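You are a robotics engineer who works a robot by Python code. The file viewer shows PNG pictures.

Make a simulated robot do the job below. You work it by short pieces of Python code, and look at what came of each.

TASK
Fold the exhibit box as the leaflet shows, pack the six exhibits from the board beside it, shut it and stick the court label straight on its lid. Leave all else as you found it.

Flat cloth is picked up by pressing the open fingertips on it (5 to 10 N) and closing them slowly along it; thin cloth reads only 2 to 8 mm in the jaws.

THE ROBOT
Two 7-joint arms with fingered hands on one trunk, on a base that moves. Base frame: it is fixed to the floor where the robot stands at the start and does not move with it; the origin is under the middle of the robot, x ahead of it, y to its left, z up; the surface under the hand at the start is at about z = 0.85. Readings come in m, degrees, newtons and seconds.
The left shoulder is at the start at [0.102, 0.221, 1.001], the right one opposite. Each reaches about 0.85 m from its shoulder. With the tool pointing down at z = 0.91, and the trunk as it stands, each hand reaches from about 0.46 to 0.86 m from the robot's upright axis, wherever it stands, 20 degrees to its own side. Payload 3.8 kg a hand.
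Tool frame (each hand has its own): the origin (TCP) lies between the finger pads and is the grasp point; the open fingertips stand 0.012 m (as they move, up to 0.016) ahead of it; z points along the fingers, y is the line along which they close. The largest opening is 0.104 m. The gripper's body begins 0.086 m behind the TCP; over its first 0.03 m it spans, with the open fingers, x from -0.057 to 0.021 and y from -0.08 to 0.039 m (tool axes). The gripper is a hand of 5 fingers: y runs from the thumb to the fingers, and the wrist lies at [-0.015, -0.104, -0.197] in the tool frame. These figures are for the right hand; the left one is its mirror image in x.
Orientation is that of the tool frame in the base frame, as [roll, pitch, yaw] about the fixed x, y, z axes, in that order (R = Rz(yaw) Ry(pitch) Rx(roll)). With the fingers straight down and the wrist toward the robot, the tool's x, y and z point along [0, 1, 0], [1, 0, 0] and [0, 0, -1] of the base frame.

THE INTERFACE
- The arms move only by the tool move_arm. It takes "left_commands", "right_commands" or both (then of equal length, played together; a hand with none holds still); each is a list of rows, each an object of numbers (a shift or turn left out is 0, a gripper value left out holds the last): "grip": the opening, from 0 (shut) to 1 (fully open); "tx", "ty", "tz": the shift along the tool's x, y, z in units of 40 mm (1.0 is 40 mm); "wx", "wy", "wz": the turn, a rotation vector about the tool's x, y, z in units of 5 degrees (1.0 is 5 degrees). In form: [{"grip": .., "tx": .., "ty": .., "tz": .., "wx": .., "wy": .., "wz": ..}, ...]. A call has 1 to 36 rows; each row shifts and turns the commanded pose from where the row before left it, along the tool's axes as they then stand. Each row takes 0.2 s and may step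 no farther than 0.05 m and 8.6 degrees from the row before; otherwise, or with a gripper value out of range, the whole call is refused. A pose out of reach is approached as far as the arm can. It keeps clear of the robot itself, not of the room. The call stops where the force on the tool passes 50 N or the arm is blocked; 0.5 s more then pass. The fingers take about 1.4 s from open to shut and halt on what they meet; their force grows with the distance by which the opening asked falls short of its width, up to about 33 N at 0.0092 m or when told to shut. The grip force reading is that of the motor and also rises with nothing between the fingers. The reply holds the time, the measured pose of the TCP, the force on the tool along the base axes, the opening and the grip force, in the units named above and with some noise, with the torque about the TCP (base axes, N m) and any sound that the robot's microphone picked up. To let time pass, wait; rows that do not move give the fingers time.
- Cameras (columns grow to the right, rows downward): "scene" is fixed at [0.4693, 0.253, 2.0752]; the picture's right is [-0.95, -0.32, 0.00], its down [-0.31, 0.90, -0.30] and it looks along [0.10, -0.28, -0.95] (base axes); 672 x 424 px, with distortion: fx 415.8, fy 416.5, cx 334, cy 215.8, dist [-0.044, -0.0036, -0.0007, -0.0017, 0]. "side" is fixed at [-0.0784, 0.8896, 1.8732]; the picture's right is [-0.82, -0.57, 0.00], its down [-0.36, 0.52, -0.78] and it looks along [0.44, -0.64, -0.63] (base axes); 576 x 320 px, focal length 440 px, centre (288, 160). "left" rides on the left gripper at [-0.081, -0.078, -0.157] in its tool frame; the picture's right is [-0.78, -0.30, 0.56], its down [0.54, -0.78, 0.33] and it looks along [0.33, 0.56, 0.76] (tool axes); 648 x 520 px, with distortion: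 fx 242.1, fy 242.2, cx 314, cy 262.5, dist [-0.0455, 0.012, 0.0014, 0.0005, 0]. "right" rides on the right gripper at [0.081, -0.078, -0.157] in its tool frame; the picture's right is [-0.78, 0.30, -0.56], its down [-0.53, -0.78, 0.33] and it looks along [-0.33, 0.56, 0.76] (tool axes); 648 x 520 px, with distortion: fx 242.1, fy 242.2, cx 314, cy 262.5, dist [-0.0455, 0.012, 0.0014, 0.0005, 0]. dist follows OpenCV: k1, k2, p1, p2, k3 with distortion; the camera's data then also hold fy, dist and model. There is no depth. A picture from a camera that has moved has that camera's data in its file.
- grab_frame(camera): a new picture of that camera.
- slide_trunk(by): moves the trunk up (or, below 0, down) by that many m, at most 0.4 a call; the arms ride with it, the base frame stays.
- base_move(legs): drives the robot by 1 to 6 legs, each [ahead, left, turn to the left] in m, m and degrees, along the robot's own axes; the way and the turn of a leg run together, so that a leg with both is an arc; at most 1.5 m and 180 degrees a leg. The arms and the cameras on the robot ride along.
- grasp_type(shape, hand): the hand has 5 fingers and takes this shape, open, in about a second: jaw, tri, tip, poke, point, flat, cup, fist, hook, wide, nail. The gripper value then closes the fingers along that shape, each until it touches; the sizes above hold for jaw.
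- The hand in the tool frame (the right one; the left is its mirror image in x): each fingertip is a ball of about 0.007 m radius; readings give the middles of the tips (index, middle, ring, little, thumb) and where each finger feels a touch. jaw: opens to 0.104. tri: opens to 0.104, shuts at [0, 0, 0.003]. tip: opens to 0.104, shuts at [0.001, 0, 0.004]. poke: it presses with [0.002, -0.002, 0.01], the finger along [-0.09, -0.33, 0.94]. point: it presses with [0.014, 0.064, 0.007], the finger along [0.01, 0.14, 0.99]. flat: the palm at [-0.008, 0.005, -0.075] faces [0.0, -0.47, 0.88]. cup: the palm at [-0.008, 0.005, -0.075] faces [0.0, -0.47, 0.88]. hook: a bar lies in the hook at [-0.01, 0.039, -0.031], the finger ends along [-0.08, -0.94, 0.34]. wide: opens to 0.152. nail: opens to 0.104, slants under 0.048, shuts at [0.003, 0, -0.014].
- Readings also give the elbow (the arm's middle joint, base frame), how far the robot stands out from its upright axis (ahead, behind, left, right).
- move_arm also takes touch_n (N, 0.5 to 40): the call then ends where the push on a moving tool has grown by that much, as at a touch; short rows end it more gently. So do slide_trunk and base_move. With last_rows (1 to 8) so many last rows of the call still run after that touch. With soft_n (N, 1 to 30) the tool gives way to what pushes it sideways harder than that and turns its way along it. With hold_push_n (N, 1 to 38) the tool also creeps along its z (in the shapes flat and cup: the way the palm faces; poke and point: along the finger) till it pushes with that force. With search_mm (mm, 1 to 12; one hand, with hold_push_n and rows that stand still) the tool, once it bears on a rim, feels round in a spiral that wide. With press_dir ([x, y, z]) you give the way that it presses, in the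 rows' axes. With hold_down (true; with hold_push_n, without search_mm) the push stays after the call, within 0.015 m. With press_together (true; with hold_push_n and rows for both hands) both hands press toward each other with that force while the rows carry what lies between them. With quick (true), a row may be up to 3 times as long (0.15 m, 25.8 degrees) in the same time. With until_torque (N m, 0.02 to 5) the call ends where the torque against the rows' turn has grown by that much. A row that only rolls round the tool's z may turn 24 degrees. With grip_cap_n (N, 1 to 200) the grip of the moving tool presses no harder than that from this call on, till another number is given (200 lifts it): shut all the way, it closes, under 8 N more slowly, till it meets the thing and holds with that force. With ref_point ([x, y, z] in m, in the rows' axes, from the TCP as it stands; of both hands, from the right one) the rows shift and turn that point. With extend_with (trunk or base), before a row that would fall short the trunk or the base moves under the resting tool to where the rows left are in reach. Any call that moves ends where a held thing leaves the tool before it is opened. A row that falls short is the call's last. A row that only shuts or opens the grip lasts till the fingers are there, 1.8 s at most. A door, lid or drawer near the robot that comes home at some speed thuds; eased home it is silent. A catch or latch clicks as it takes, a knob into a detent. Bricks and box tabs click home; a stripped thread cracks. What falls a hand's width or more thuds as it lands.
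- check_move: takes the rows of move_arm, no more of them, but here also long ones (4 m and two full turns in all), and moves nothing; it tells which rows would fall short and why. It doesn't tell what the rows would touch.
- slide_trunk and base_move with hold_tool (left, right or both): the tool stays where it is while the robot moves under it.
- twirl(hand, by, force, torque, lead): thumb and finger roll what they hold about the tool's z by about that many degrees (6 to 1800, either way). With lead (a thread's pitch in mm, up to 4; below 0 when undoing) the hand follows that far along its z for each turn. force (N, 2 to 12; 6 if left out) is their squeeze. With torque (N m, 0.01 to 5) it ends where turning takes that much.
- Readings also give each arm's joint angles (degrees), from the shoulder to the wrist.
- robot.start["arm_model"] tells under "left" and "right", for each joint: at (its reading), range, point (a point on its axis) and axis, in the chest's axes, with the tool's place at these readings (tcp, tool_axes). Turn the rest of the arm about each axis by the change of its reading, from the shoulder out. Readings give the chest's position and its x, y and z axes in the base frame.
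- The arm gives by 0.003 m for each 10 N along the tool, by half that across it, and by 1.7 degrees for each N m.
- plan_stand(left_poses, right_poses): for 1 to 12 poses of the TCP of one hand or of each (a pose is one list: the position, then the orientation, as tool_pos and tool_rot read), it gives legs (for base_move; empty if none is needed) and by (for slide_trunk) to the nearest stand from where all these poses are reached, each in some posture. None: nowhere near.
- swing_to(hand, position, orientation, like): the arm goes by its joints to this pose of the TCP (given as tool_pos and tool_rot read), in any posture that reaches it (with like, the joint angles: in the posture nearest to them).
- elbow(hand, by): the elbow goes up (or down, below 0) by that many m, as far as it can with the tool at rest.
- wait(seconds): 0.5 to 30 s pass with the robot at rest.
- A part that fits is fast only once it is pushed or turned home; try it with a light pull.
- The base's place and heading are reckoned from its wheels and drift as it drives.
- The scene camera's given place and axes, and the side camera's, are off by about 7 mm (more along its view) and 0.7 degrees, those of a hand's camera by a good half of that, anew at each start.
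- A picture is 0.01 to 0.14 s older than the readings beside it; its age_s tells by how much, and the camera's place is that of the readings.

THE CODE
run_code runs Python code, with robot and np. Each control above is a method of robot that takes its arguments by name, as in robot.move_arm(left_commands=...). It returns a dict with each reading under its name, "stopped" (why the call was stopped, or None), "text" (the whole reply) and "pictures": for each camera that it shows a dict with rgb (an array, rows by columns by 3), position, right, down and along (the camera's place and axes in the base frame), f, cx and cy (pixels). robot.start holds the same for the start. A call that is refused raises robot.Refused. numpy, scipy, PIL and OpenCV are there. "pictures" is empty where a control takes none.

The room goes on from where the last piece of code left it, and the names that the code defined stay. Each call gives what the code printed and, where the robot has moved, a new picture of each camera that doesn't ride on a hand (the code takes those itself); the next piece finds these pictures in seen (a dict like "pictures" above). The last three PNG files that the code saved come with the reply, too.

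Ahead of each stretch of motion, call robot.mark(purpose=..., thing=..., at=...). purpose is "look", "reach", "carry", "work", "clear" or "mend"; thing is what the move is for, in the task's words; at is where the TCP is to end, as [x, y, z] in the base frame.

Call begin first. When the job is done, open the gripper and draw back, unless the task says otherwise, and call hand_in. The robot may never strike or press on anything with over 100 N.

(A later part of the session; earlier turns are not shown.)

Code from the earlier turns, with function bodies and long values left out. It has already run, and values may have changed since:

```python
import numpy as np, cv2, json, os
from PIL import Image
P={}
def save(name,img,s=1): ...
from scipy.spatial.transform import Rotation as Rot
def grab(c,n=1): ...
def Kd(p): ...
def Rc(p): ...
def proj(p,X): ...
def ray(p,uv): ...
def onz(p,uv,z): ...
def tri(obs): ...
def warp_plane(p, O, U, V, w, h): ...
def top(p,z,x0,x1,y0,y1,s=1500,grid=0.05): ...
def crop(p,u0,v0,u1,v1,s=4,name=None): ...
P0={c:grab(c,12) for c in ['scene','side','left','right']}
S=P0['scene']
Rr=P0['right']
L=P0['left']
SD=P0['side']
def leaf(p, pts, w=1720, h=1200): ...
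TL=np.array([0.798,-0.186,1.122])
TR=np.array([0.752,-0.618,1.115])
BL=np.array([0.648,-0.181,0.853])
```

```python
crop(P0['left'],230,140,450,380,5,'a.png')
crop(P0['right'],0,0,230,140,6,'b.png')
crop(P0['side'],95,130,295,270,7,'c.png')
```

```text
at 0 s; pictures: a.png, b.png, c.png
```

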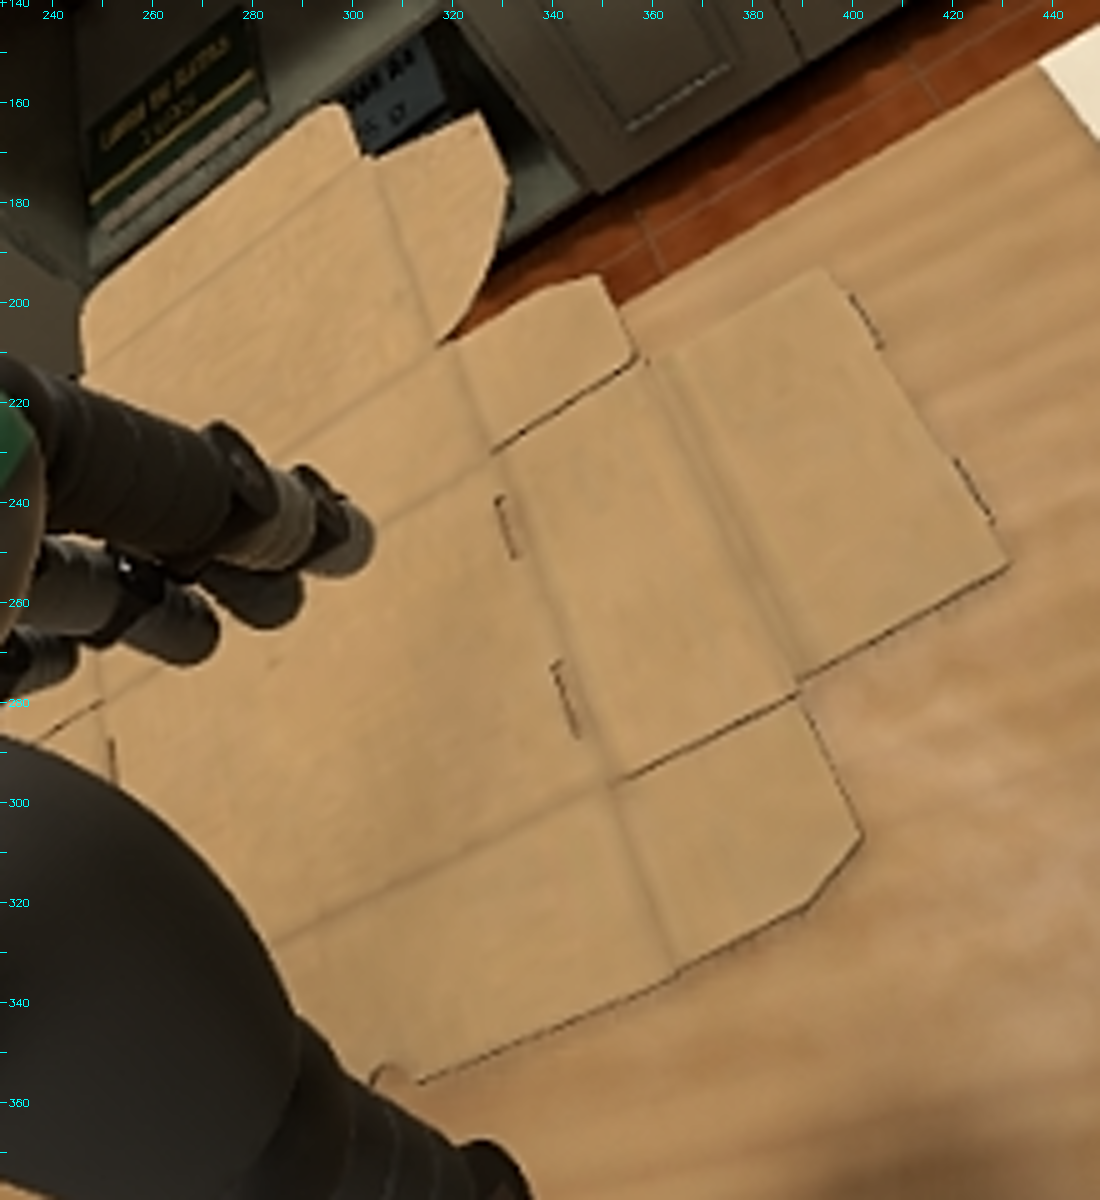

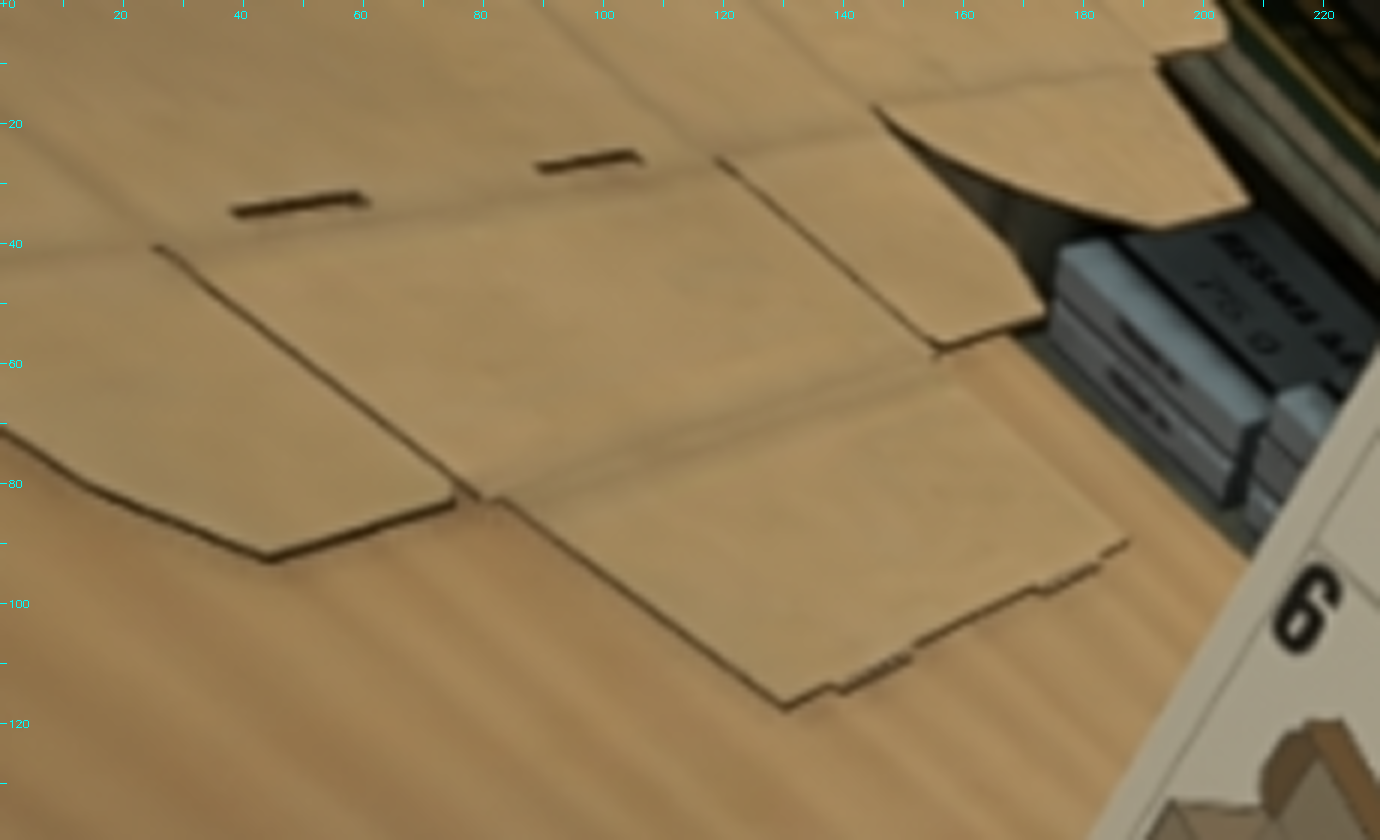

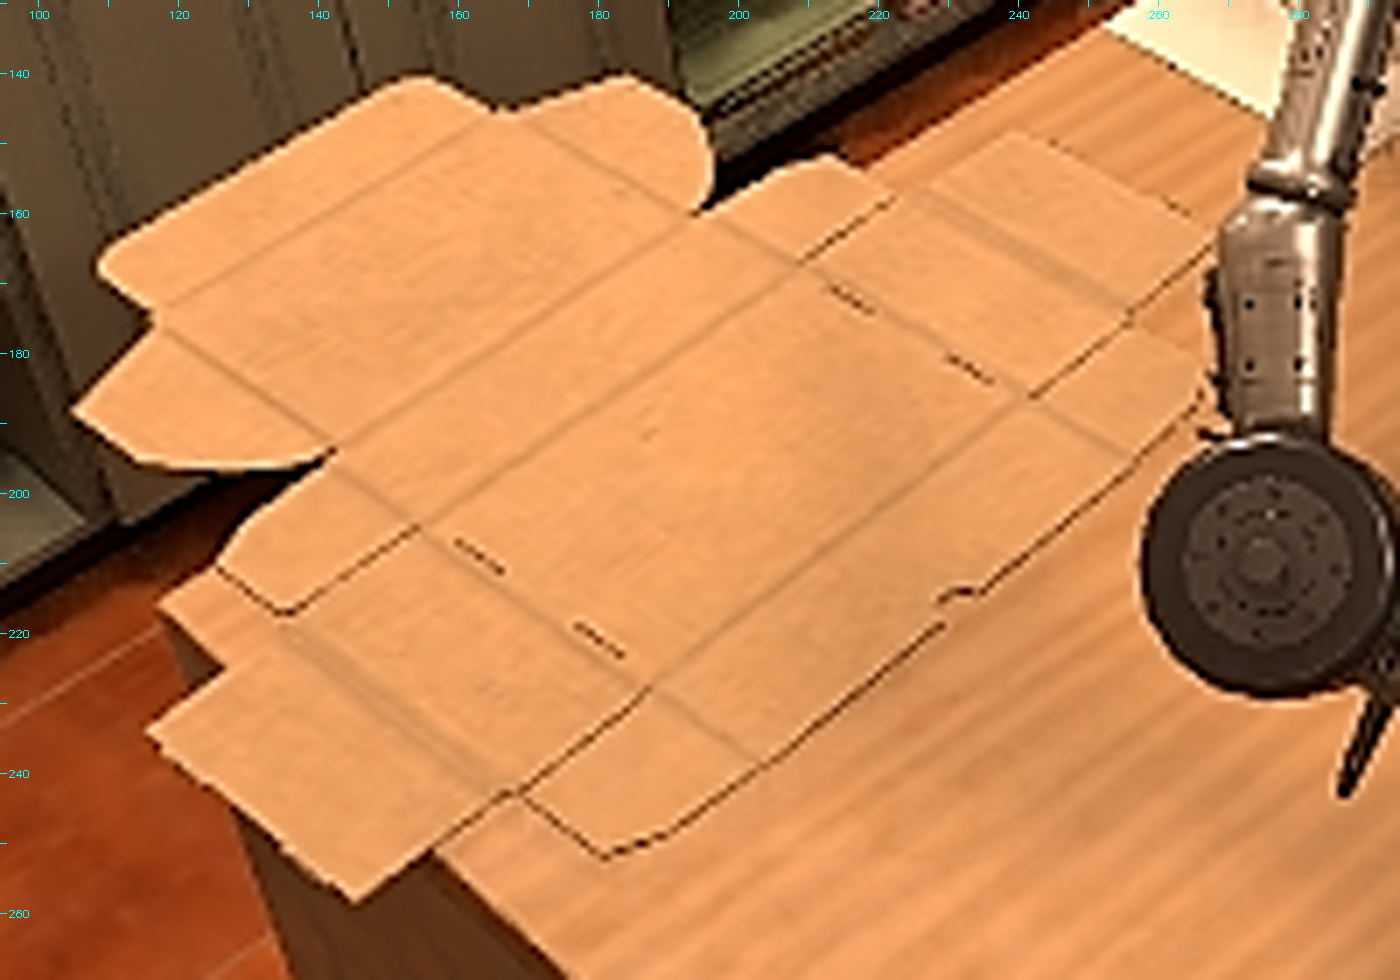

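```python
im=crop(P0['scene'],120,185,340,395,6)
lab=cv2.cvtColor(im,cv2.COLOR_RGB2LAB); lab[...,0]=cv2.createCLAHE(3,(4,4)).apply(lab[...,0]); save('a.png',cv2.cvtColor(lab,cv2.COLOR_LAB2RGB))
crop(P0['scene'],325,70,495,240,7,'b.png')
crop(P0['right'],0,150,360,500,3,'c.png')
```

```text
at 0 s; pictures: a.png, b.png, c.png
```

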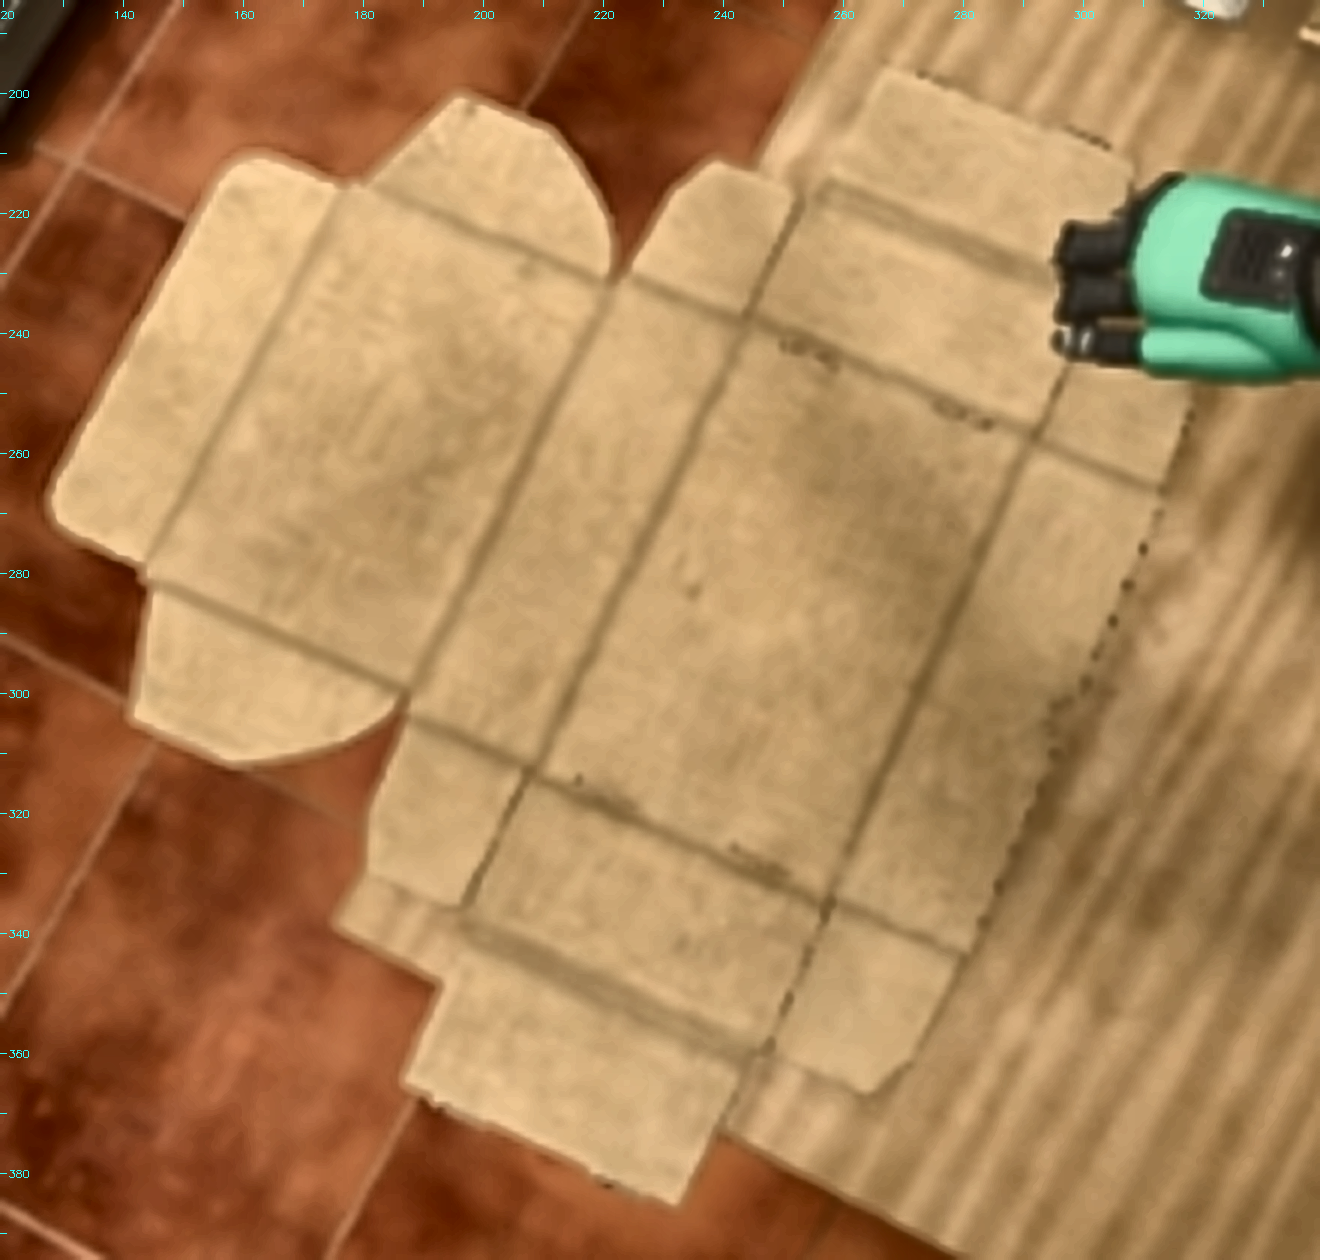

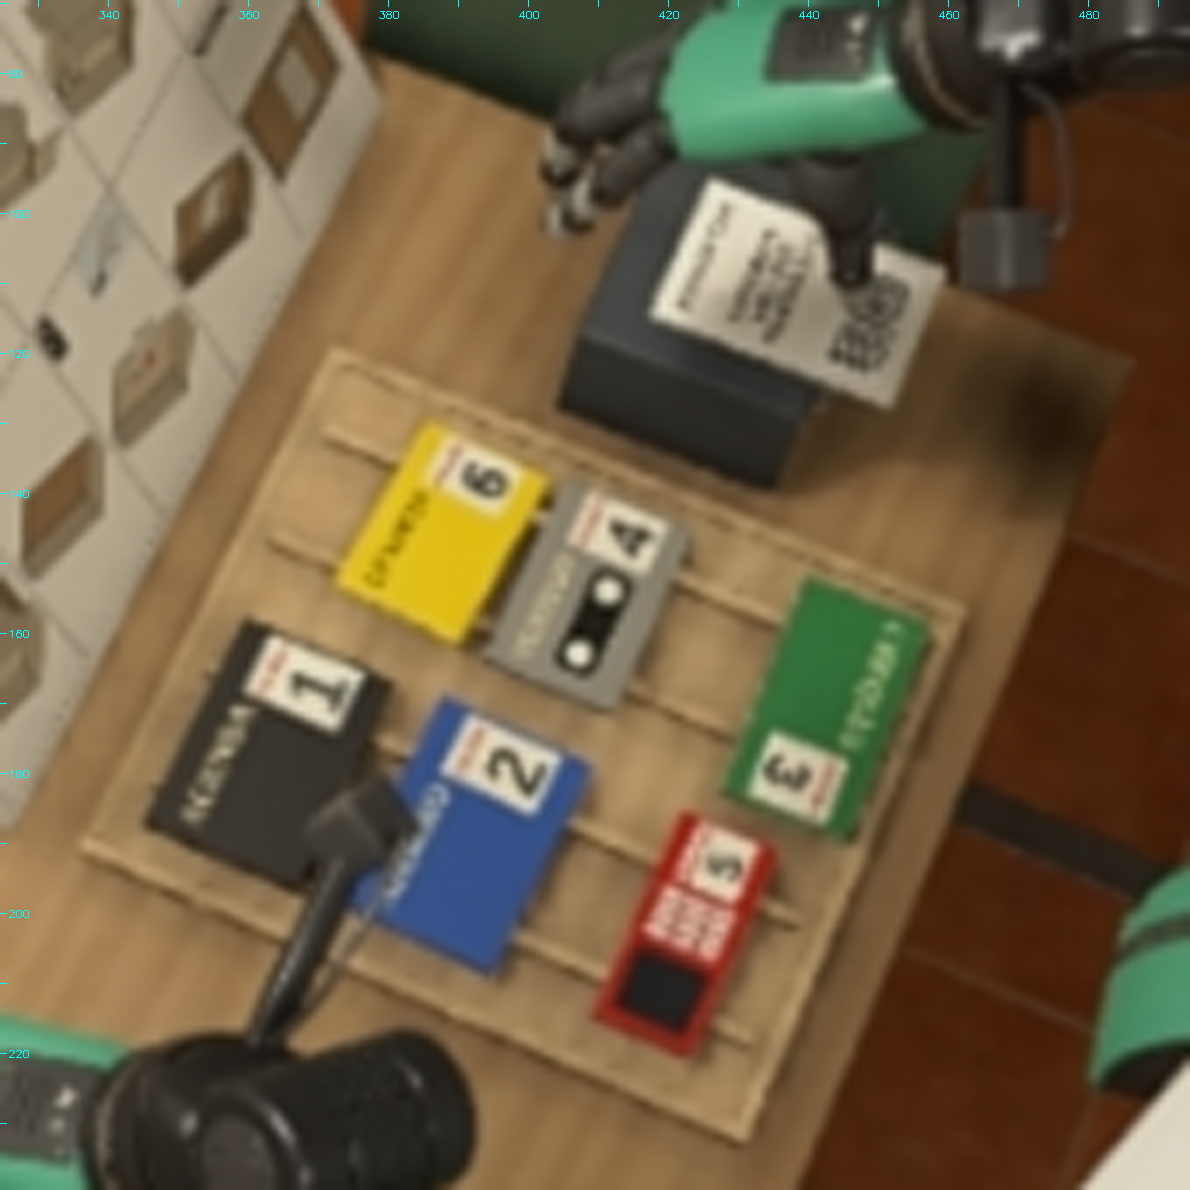

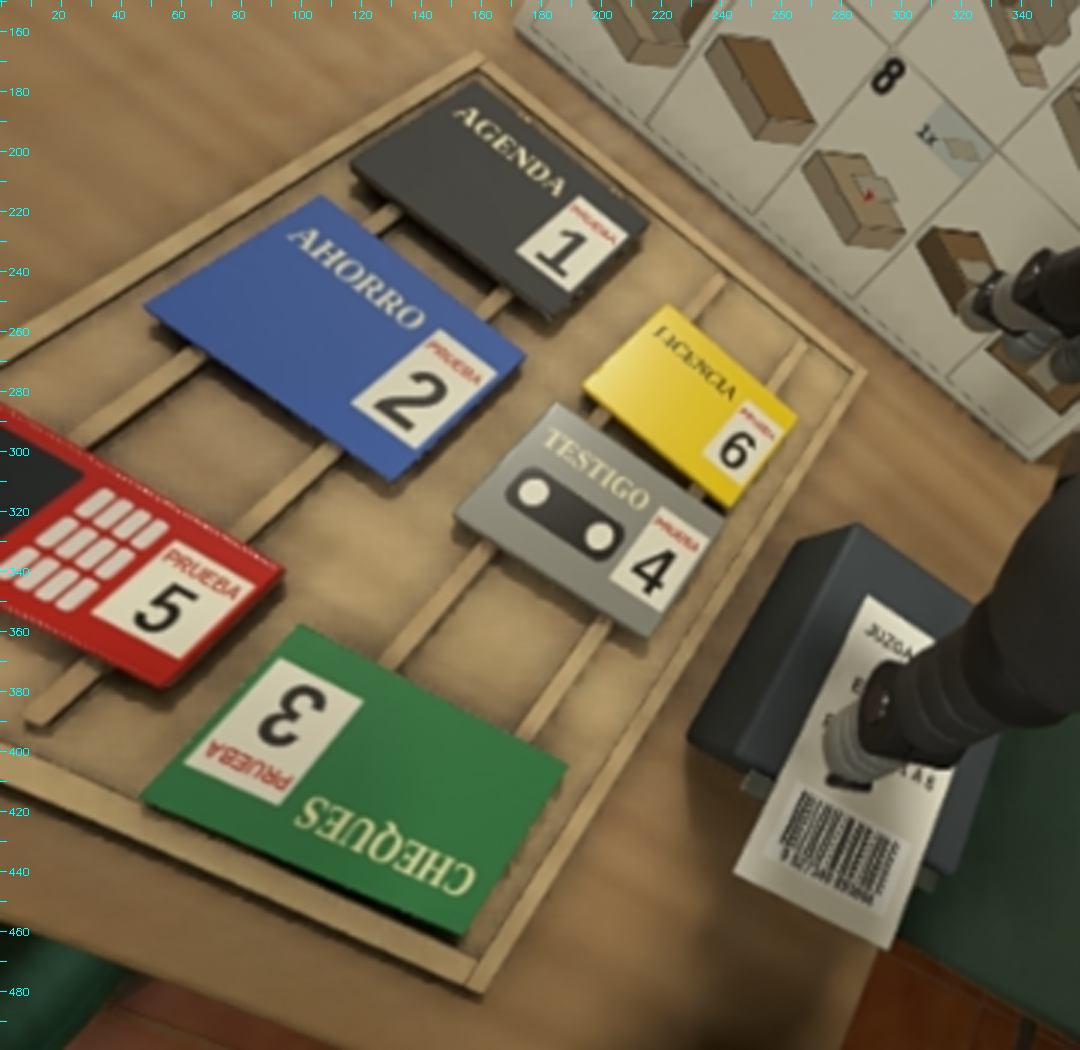

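```python
from scipy.optimize import least_squares
def cp(u0,v0,s): return lambda c,r:(u0+c/s-.5,v0+r/s-.5)
l=cp(230,140,5); r_=cp(0,0,6); sd=cp(95,130,7); sc=cp(120,185,6); sc2=cp(325,70,7); r2=cp(0,150,3); lf=cp(0,0,2); sf=cp(0,0,2.5)
OB={
'bFR':dict(left=l(612,783),right=r_(155,247),side=sd(1030,398),scene=sc(1034,437)),
'bBR':dict(left=l(495,452),right=r_(717,158),side=sd(802,262),scene=sc(747,320)),
'bFL':dict(side=sd(650,688),scene=sc(830,900)),
'bBL':dict(side=sd(420,527),scene=sc(531,771)),
'spRF':dict(left=l(800,690),right=r_(483,498),side=sd(1130,322)),
'inRF':dict(left=l(1010,565),right=r_(785,706),scene=sc(1133,160)),
'inRB':dict(left=l(822,266),right=r_(1130,540),side=sd(1020,133),scene=sc(888,66)),
'eFR':dict(left=l(863,836),right=r_(270,557)),
'eFR2':dict(left=l(808,905),right=r_(90,486)),
'fwR':dict(left=l(678,970),side=sd(1135,462),scene=sc(1163,489)),
'fwL':dict(side=sd(765,766),scene=sc(968,953)),
'eFL':dict(side=sd(603,855),scene=sc(868,1094)),
'eFL2':dict(side=sd(668,831),scene=sc(912,1063)),
'eBR':dict(left=l(637,355),right=r_(942,346),side=sd(893,200),scene=sc(798,197)),
'eBR2':dict(left=l(598,274),right=r_(1046,314),side=sd(830,154),scene=sc(717,158)),
'eBL':dict(side=sd(288,612),scene=sc(462,908)),
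'eBL2':dict(side=sd(215,567),scene=sc(368,872)),
'lBR':dict(left=l(440,345),right=r_(873,105),side=sd(695,213),scene=sc(614,286)),
'lBL':dict(side=sd(335,450),scene=sc(409,694)),
'lflR':dict(left=l(478,114),right=r_(1253,203),side=sd(628,74),scene=sc(459,90)),
'lflL':dict(side=sd(72,411),scene=sc(128,720)),
'lFR':dict(left=l(370,158),right=r_(1157,60),side=sd(505,110),scene=sc(352,184)),
'lFL':dict(side=sd(152,318),scene=sc(143,574)),
'inLB':dict(side=sd(146,731),scene=sc(402,1083)),
'inLF':dict(side=sd(355,903),scene=sc(678,1207)),
'spLF':dict(side=sd(515,792),scene=sc(765,1052)),
'tabFL':dict(side=sd(157,605),scene=sc(331,925)),
'brdBL':dict(scene=sc2(80,850),right=r2(480,53),left=lf(1030,495),side=sf(742,388)),
'brdBR':dict(scene=sc2(333,347),right=r2(866,370),side=sf(858,308)),
'brdFR':dict(scene=sc2(965,607),right=r2(483,993)),
'brdFL':dict(scene=sc2(748,1143),side=sf(921,489)),
'agBL':dict(scene=sc2(145,822),right=r2(476,82),left=lf(1088,503)),
'agBR':dict(scene=sc2(247,618),right=r2(648,220)),
'agFR':dict(scene=sc2(392,680),right=r2(548,313)),
'agFL':dict(right=r2(351,163),left=lf(1183,613)),
'ahBL':dict(right=r2(321,196),left=lf(1214,646)),
'ahBR':dict(scene=sc2(447,696),right=r2(526,355)),
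'ahFR':dict(scene=sc2(592,765),right=r2(391,480)),
'ahFL':dict(scene=sc2(493,975),right=r2(144,305),side=sf(852,433)),
'liBL':dict(scene=sc2(334,577),right=r2(667,304),side=sf(838,348)),
'liBR':dict(scene=sc2(427,422),right=r2(797,415)),
'liFR':dict(scene=sc2(550,478),right=r2(729,505)),
'liFL':dict(scene=sc2(460,645),right=r2(583,383)),
'teBL':dict(scene=sc2(481,655),right=r2(556,403)),
'teBR':dict(scene=sc2(570,478),right=r2(724,518)),
'teFR':dict(scene=sc2(692,530),right=r2(647,635)),
'teFL':dict(scene=sc2(608,711),right=r2(455,513)),
'chBL':dict(scene=sc2(722,792),right=r2(301,623)),
'chBR':dict(scene=sc2(808,577),right=r2(568,766)),
'chFR':dict(scene=sc2(932,622),right=r2(461,935)),
'chFL':dict(scene=sc2(848,840),right=r2(141,797)),
'phBR':dict(scene=sc2(685,810),right=r2(283,570)),
'phFR':dict(scene=sc2(780,848),right=r2(164,686)),
'labBL':dict(scene=sc2(651,313),right=r2(868,596),side=sf(943,294)),
'labFL':dict(scene=sc2(892,408),right=r2(734,872)),
'labFR':dict(scene=sc2(946,270),right=r2(889,949)),
'lfBL':dict(scene=sf(813,468),right=lf(344,320),left=lf(997,463)),
'lfBR':dict(scene=sf(947,212),right=lf(686,607),side=sf(886,268)),
'lfTR':dict(scene=sf(850,33),right=lf(942,406),side=sf(825,102)),
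'lfTL':dict(scene=sf(678,325),side=sf(641,194)),
'lfFoot':dict(scene=sf(683,413),left=lf(876,304),side=sf(631,334)),
}
cams=['scene','side','left','right']
def adj(p,x):
    q=dict(p); Rr=Rot.from_rotvec(x[3:]).as_matrix()
    q['position']=p['position']+x[:3]
    M=Rc(p); u,s_,vt=np.linalg.svd(M); M=u@vt
    q['right'],q['down'],q['along']=M@Rr.T
    return q
names=list(OB)
X0=np.array([tri([(P0[c],uv) for c,uv in OB[n].items()])[0] for n in names])
def res(x):
    C={c:adj(P0[c],x[6*i:6*i+6]) for i,c in enumerate(cams)}
    X=x[24:].reshape(-1,3); r=[]
    for n,Xi in zip(names,X):
        for c,uv in OB[n].items(): r+=list((proj(C[c],Xi)-uv)/0.5)
    for i,c in enumerate(cams):
        k=1 if i<2 else 0.55
        r+=list(x[6*i:6*i+3]/(0.005*k))+list(x[6*i+3:6*i+6]/np.radians(0.45*k))
    for n in ['bFR','bBR','bFL','bBL']: r.append((X[names.index(n),2]-X[names.index('bFR'),2])/0.001)
    return np.array(r)
s=least_squares(res,np.r_[np.zeros(24),X0.ravel()],loss='soft_l1',x_scale=0.01)
print(s.cost, len(s.fun))
CX={c:s.x[6*i:6*i+6] for i,c in enumerate(cams)}
for c in cams: print(c,np.round(CX[c][:3]*1000,1),np.round(np.degrees(CX[c][3:]),2))
C0={c:adj(P0[c],CX[c]) for c in cams}
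XP=dict(zip(names,s.x[24:].reshape(-1,3)))
for n in names: print(n,np.round(XP[n],4),max(np.abs(proj(C0[c],XP[n])-uv).max() for c,uv in OB[n].items()).round(1))
```

```text
40.481858935254806 332
scene [-1.5  4.1  8.9] [ 0.32 -0.49 -1.09]
side [ 0.4 -4.9 -0.1] [ 0.01  0.05 -0.49]
left [ 0.7 -1.4 -7.2] [-0.24  0.14  0.09]
right [-0.3  1.6  1.5] [0.14 0.01 0.1 ]
bFR [0.674  0.0644 0.8584] 0.5
bBR [0.8342 0.0515 0.8586] 0.3
bFL [0.6932 0.3043 0.8584] 0.0
bBL [0.8523 0.2927 0.8584] 0.2
spRF [ 0.6696 -0.0098  0.8567] 0.3
inRF [ 0.6708 -0.088   0.857 ] 1.2
inRB [ 0.815  -0.0987  0.8575] 0.4
eFR [ 0.616  -0.0047  0.8572] 0.1
eFR2 [0.6049 0.0212 0.857 ] 0.1
fwR [0.6052 0.0698 0.858 ] 0.3
fwL [0.623  0.3071 0.8555] 0.0
eFL [0.6457 0.3811 0.8556] 0.1
eFL2 [0.6292 0.3606 0.8619] 0.6
eBR [ 0.8349 -0.0197  0.8555] 0.6
eBR2 [ 0.8823 -0.0247  0.8579] 0.4
eBL [0.8601 0.3629 0.8577] 0.1
eBL2 [0.9106 0.3621 0.8564] 0.2
lBR [0.9065 0.0537 0.8594] 0.7
lBL [0.9255 0.278  0.8562] 0.3
lflR [ 1.0252 -0.0171  0.8569] 0.5
lflL [1.0521 0.3325 0.857 ] 0.1
lFR [1.0581 0.0453 0.856 ] 0.3
lFL [1.0763 0.2651 0.8561] 0.1
inLB [0.8559 0.4452 0.8577] 0.0
inLF [0.7127 0.4557 0.8542] 0.0
spLF [0.6985 0.3788 0.858 ] 0.2
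tabFL [0.9192 0.3905 0.851 ] 0.0
brdBL [ 0.6131 -0.1769  0.8651] 0.6
brdBR [ 0.5748 -0.4494  0.8706] 1.5
brdFR [ 0.2602 -0.4109  0.8679] 0.4
brdFL [ 0.2969 -0.1335  0.8661] 0.4
agBL [ 0.5875 -0.192   0.8798] 0.2
agBR [ 0.573  -0.2983  0.8829] 0.1
agFR [ 0.5004 -0.2876  0.8813] 0.7
agFL [ 0.5141 -0.1835  0.8822] 0.1
ahBL [ 0.4954 -0.1838  0.8777] 0.0
ahBR [ 0.4774 -0.2909  0.8795] 0.3
ahFR [ 0.4053 -0.2785  0.8772] 0.2
ahFL [ 0.4234 -0.1708  0.8753] 0.5
liBL [ 0.5398 -0.3309  0.8764] 0.6
liBR [ 0.5221 -0.4205  0.8789] 0.0
liFR [ 0.4604 -0.4087  0.8808] 0.0
liFL [ 0.4794 -0.3186  0.878 ] 0.7
teBL [ 0.4656 -0.314   0.877 ] 0.5
teBR [ 0.4517 -0.4079  0.8874] 0.0
teFR [ 0.3916 -0.4015  0.8834] 0.0
teFL [ 0.4045 -0.3061  0.8765] 0.3
chBL [ 0.3479 -0.2845  0.876 ] 0.2
chBR [ 0.3356 -0.3983  0.877 ] 0.2
chFR [ 0.277  -0.3913  0.881 ] 0.2
chFL [ 0.2884 -0.2789  0.8769] 0.0
phBR [ 0.3613 -0.269   0.8808] 0.0
phFR [ 0.3177 -0.2637  0.8823] 0.2
labBL [ 0.4382 -0.4737  0.9333] 0.1
labFL [ 0.3247 -0.4634  0.9273] 0.3
labFR [ 0.3142 -0.551   0.9114] 0.2
lfBL [ 0.6461 -0.178   0.8587] 1.4
lfBR [ 0.5916 -0.5908  0.8605] 0.9
lfTR [ 0.7398 -0.6141  1.1179] 0.5
lfTL [ 0.7963 -0.1952  1.1204] 0.4
lfFoot [ 0.8355 -0.2018  0.8582] 0.5
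at 0 s; pictures: none, as the robot has not moved
```

```python
AM=robot.start['arm_model']
def rodr(a,t):
    K=np.array([[0,-a[2],a[1]],[a[2],0,-a[0]],[-a[1],a[0],0]]); return np.eye(3)+np.sin(t)*K+(1-np.cos(t))*K@K
def ortho(M):
    u,s_,vt=np.linalg.svd(M); return u@vt
ARM={}
for h in ['left','right']:
    m=AM[h]; ax=np.array(m['axis']); ax/=np.linalg.norm(ax,axis=1,keepdims=True)
    ARM[h]=dict(q0=np.radians(m['at']),lim=np.radians(m['range']),pt=np.array(m['point']),ax=ax,tcp=np.array(m['tcp']),R=ortho(np.array(m['tool_axes']).T))
def fk(h,q,chest):
    A=ARM[h]; R=chest[1].copy(); t=chest[0].copy(); pts=[];axs=[]
    for i in range(7):
        pts.append(R@A['pt'][i]+t); axs.append(R@A['ax'][i])
        Ri=rodr(A['ax'][i],q[i]-A['q0'][i]); t=t+R@(A['pt'][i]-Ri@A['pt'][i]); R=R@Ri
    return R@A['tcp']+t,R@A['R'],np.array(pts),np.array(axs)
def chest_of(r): return (np.array(r['chest position']),ortho(np.array(r['chest axes']).T))
def ik(h,p,Rt,chest,q,it=80,mar=np.radians(2)):
    A=ARM[h]; q=q.copy(); lo=A['lim'][:,0]+mar; hi=A['lim'][:,1]-mar
    for k in range(it):
        x,R,pts,axs=fk(h,q,chest)
        e=np.r_[p-x,0.25*Rot.from_matrix(Rt@R.T).as_rotvec()]
        if np.linalg.norm(e)<2e-4: break
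        J=np.vstack([np.cross(axs,x-pts).T,0.25*axs.T])
        free=np.ones(7,bool)
        for _ in range(3):
            Jf=J*free
            dq=Jf.T@np.linalg.solve(Jf@Jf.T+1e-4*np.eye(6),e)
            bad=((q<=lo+1e-6)&(dq<0))|((q>=hi-1e-6)&(dq>0))
            if not (bad&free).any(): break
            free&=~bad
        m=np.abs(dq).max()
        if m>0.3: dq*=0.3/m
        q=np.clip(q+dq,lo,hi)
    return q,np.linalg.norm(e[:3]),np.degrees(np.linalg.norm(e[3:])/0.25),pts
RD=np.array([[0,1,0],[1,0,0],[0,0,-1.]]).T
def Rz(a): return Rot.from_euler('z',a,degrees=True).as_matrix()
def Rx(a): return Rot.from_euler('x',a,degrees=True).as_matrix()
def Ry(a): return Rot.from_euler('y',a,degrees=True).as_matrix()
def ori(yaw=0,pitch=0,roll=0):
    # yaw: heading of tool y; pitch>0: fingers point forward (along heading); roll>0: fingers point to the left of heading
    return Rz(yaw)@Ry(-pitch)@Rx(roll)@RD
def eul(R): return list(np.round(Rot.from_matrix(R).as_euler('xyz',degrees=True),2))
def rmat(e): return Rot.from_euler('xyz',e,degrees=True).as_matrix()
ch0=chest_of(robot.start)
for h in ARM: print(fk(h,ARM[h]['q0'],ch0)[0], np.round(fk(h,ARM[h]['q0'],ch0)[2],3))
print(ori(0,30,0)[:,2],ori(0,0,30)[:,2])
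import time,importlib
for m in ['mujoco','matplotlib','numba','trimesh']:
    try: importlib.import_module(m); print(m,'ok')
    except Exception as e: print(m,'no')
for pos,o in [([0.76,0.18,0.865],(0,0,0)),([0.55,0.15,0.865],(0,0,0)),([0.55,0.15,0.865],(-60,0,0)),([0.55,0.3,0.865],(-90,0,0))]:
    print(pos,o,robot.plan_stand(left_poses=[pos+eul(ori(*o))]))
```

```text
[0.57648149 0.0230831  1.10140162] [[0.102 0.153 1.   ]
 [0.102 0.222 1.   ]
 [0.186 0.241 1.017]
 [0.383 0.263 1.075]
 [0.43  0.198 1.148]
 [0.472 0.038 1.299]
 [0.505 0.038 1.255]]
[ 0.43370787 -0.40851301  1.08522601] [[ 0.102 -0.152  1.   ]
 [ 0.102 -0.221  1.   ]
 [ 0.092 -0.306  1.015]
 [ 0.091 -0.505  1.071]
 [ 0.169 -0.498  1.146]
 [ 0.329 -0.424  1.283]
 [ 0.362 -0.424  1.239]]
[ 0.5        0.        -0.8660254] [ 0.         0.5       -0.8660254]
mujoco ok
matplotlib no
numba no
trimesh no
[0.76, 0.18, 0.865] (0, 0, 0) {'stopped': None, 'text': 'legs: [[0.0, 0.0, -15.0]]\nby: -0.1', 'legs': [[0.0, 0.0, -15.0]], 'by': -0.1, 'pictures': {}}
[0.55, 0.15, 0.865] (0, 0, 0) {'stopped': None, 'text': 'legs: []\nby: 0.0', 'legs': [], 'by': 0.0, 'pictures': {}}
[0.55, 0.15, 0.865] (-60, 0, 0) {'stopped': None, 'text': 'legs: []\nby: 0.0', 'legs': [], 'by': 0.0, 'pictures': {}}
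[0.55, 0.3, 0.865] (-90, 0, 0) {'stopped': None, 'text': 'legs: []\nby: 0.0', 'legs': [], 'by': 0.0, 'pictures': {}}
at 0 s; pictures: scene, side
```

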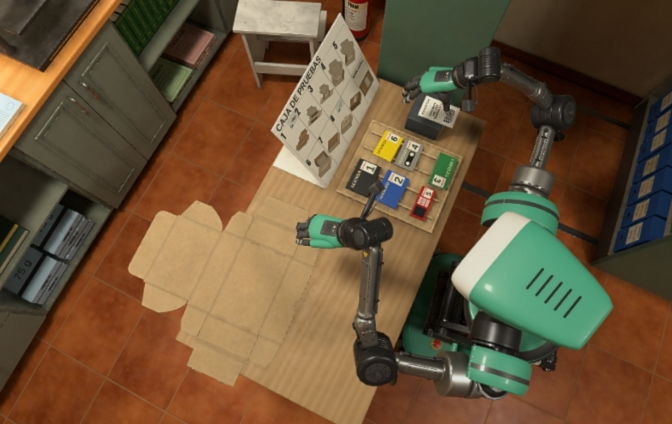

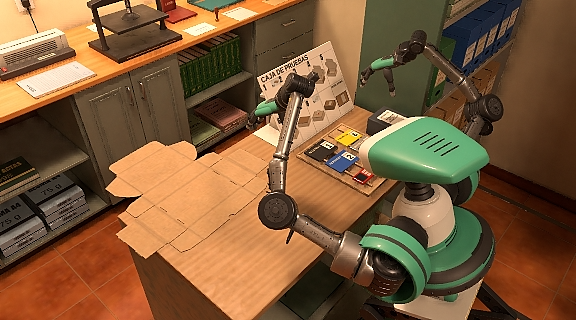

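```python
a=crop(P0['left'],290,335,370,425,10); b=crop(P0['left'],225,200,315,290,10)
save('a.png',np.hstack([a,b]))
a=crop(P0['right'],260,340,340,430,10); b=crop(P0['right'],310,210,400,300,10)
save('b.png',np.hstack([a,b]))
# side view of the right hand, warped onto the tool's y-z plane
def toolplane(p,pos,R,x=0,y0=-0.2,y1=0.12,z0=-0.3,z1=0.04,s=2500):
    O=pos+R@np.array([x,y1,z0]); im=warp_plane(p,O,R@np.array([0,y0-y1,0]),R@np.array([0,0,z1-z0]),int((y1-y0)*s),int((z1-z0)*s)).copy()
    for y in np.arange(y0,y1,0.02):
        for z in np.arange(z0,z1,0.02):
            cv2.drawMarker(im,(int((y1-y)*s),int((z-z0)*s)),(0,255,255),0,4,1)
    for y in np.arange(y0,y1,0.04): cv2.putText(im,'%.2f'%y,(int((y1-y)*s)-14,12),0,0.4,(0,255,255),1)
    for z in np.arange(z0,z1,0.04): cv2.putText(im,'%.2f'%z,(2,int((z-z0)*s)+4),0,0.4,(0,255,255),1)
    return im
st=robot.start
a=toolplane(C0['side'],np.array(st['right_tool_pos']),rmat(st['right_tool_rot']))
b=toolplane(C0['scene'],np.array(st['right_tool_pos']),rmat(st['right_tool_rot']))
save('c.png',np.hstack([a,b]))
```

```text
at 0 s; pictures: a.png, b.png, c.png
```

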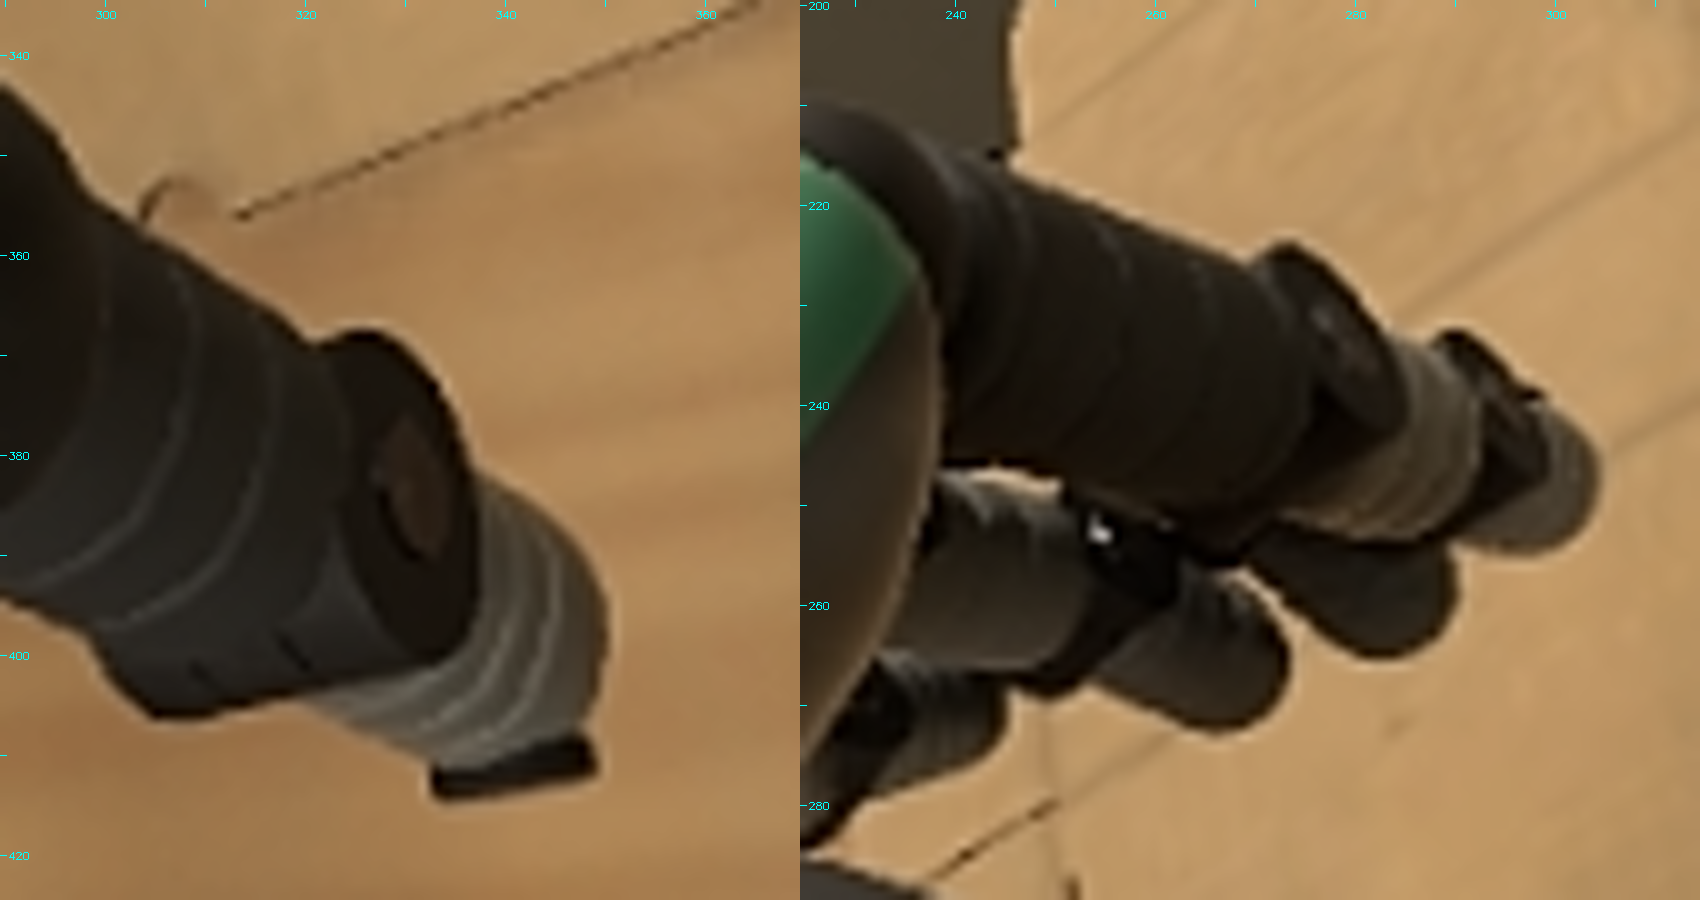

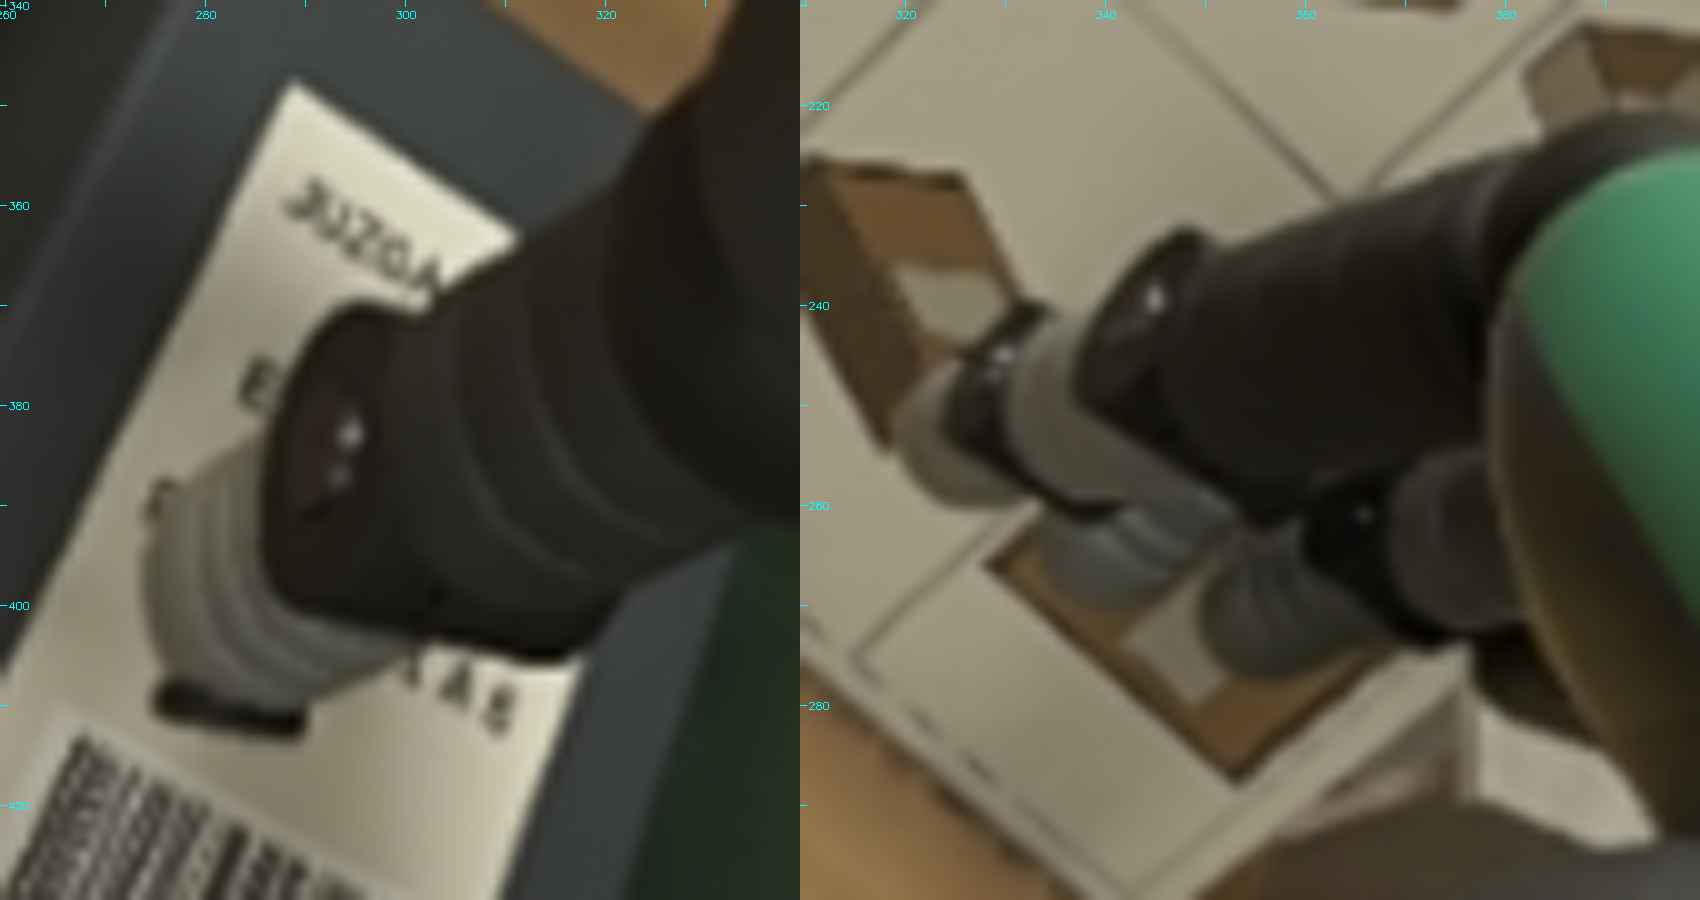

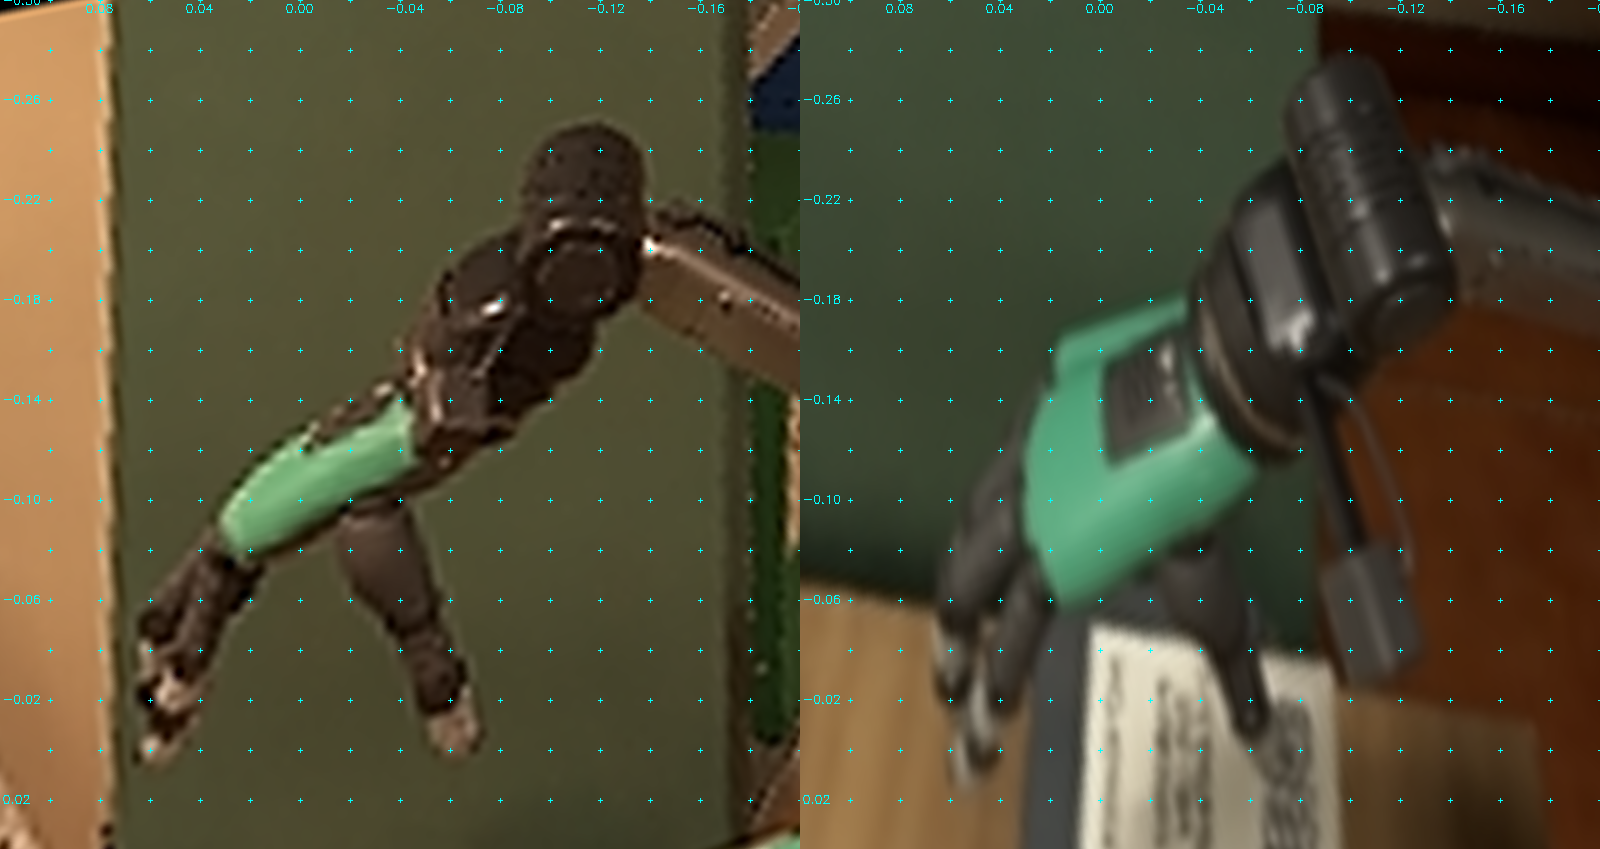

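```python
Bc=np.mean([XP[n] for n in ['bFR','bBR','bFL','bBL']],0)
d=(XP['bFL']-XP['bFR'])+(XP['bBL']-XP['bBR']); Byaw=np.degrees(np.arctan2(-d[0],d[1]))
print(Bc,Byaw)
for n in names[:27]: print(n,np.round(Rz(-Byaw)@(XP[n]-Bc),4))
def boxview(p,c,yaw,z,u0=-0.2,u1=0.4,v0=-0.32,v1=0.32,s=2000,g=0.02):
    R=Rz(yaw); O=np.array([c[0],c[1],z])+R@np.array([u1,v1,0])
    im=warp_plane(p,O,R@np.array([0,v0-v1,0]),R@np.array([u0-u1,0,0]),int((v1-v0)*s),int((u1-u0)*s)).copy()
    for u in np.arange(np.ceil(u0/g)*g,u1,g):
        for v in np.arange(np.ceil(v0/g)*g,v1,g):
            cv2.circle(im,(int((v1-v)*s),int((u1-u)*s)),1,(0,255,255),-1)
    for u in np.arange(np.ceil(u0/g/2)*g*2,u1,2*g): cv2.putText(im,'%.2f'%u,(2,int((u1-u)*s)+4),0,0.4,(0,255,255),1)
    for v in np.arange(np.ceil(v0/g/2)*g*2,v1,2*g): cv2.putText(im,'%.2f'%v,(int((v1-v)*s)-14,12),0,0.4,(0,255,255),1)
    return im
save('a.png',boxview(C0['scene'],Bc,Byaw,0.8575))
save('b.png',boxview(C0['left'],Bc,Byaw,0.8575))
ZT=0.855
for nm,c,uv in [('farL','scene',sc(331,925)),('leftedge','scene',sc(722,1130)),('leftedge','scene',sf(900,1057)),('nearL','side',sf(580,800)),('leftedge','side',sd(437,853)),('near','scene',sf(908,1055)),('near','scene',sf(1085,635)),('nearR','scene',sf(1216,302)),('far','scene',sf(683,415)),('farR','scene',sf(950,195)),('near','side',sf(640,790)),('near','side',sf(805,635))]:
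    print(nm,c,np.round(onz(C0[c],uv,ZT),3))
```

```text
[0.76342954 0.17823856 0.85844695] -4.450005367190895
bFR [-0.0804 -0.1205 -0.    ]
bBR [ 0.0804 -0.1209  0.0002]
bFL [-7.980e-02  1.203e-01 -1.000e-04]
bBL [ 7.980e-02  1.211e-01 -1.000e-04]
spRF [-0.079  -0.1947 -0.0017]
inRF [-0.0717 -0.2726 -0.0015]
inRB [ 0.0729 -0.2721 -0.0009]
eFR [-0.1328 -0.1938 -0.0013]
eFR2 [-0.1459 -0.1689 -0.0014]
fwR [-0.1494 -0.1204 -0.0005]
fwL [-0.15    0.1175 -0.003 ]
eFL [-0.1331  0.1931 -0.0028]
eFL2 [-0.148   0.1714  0.0035]
eBR [ 0.0866 -0.1918 -0.003 ]
eBR2 [ 0.1342 -0.1931 -0.0005]
eBL [ 0.0821  0.1916 -0.0008]
eBL2 [ 0.1325  0.1947 -0.002 ]
lBR [ 0.1523 -0.1131  0.0009]
lBL [ 0.1538  0.112  -0.0023]
lflR [ 0.2762 -0.1744 -0.0015]
lflL [ 0.2758  0.1762 -0.0015]
lFR [ 0.3041 -0.1097 -0.0024]
lFL [ 0.3052  0.1109 -0.0023]
inLB [ 0.0715  0.2733 -0.0008]
inLF [-0.0721  0.2727 -0.0043]
spLF [-0.0803  0.1949 -0.0005]
tabFL [ 0.1389  0.2237 -0.0074]
farL scene [0.918 0.39  0.855]
leftedge scene [0.705 0.418 0.855]
leftedge scene [0.35  0.437 0.855]
nearL side [0.383 0.463 0.855]
leftedge side [0.704 0.419 0.855]
near scene [0.342 0.432 0.855]
near scene [ 0.273 -0.077  0.855]
nearR scene [ 0.212 -0.571  0.855]
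far scene [ 0.835 -0.201  0.855]
farR scene [ 0.597 -0.623  0.855]
near side [0.34  0.42  0.855]
near side [0.303 0.154 0.855]
at 0 s; pictures: a.png, b.png
```

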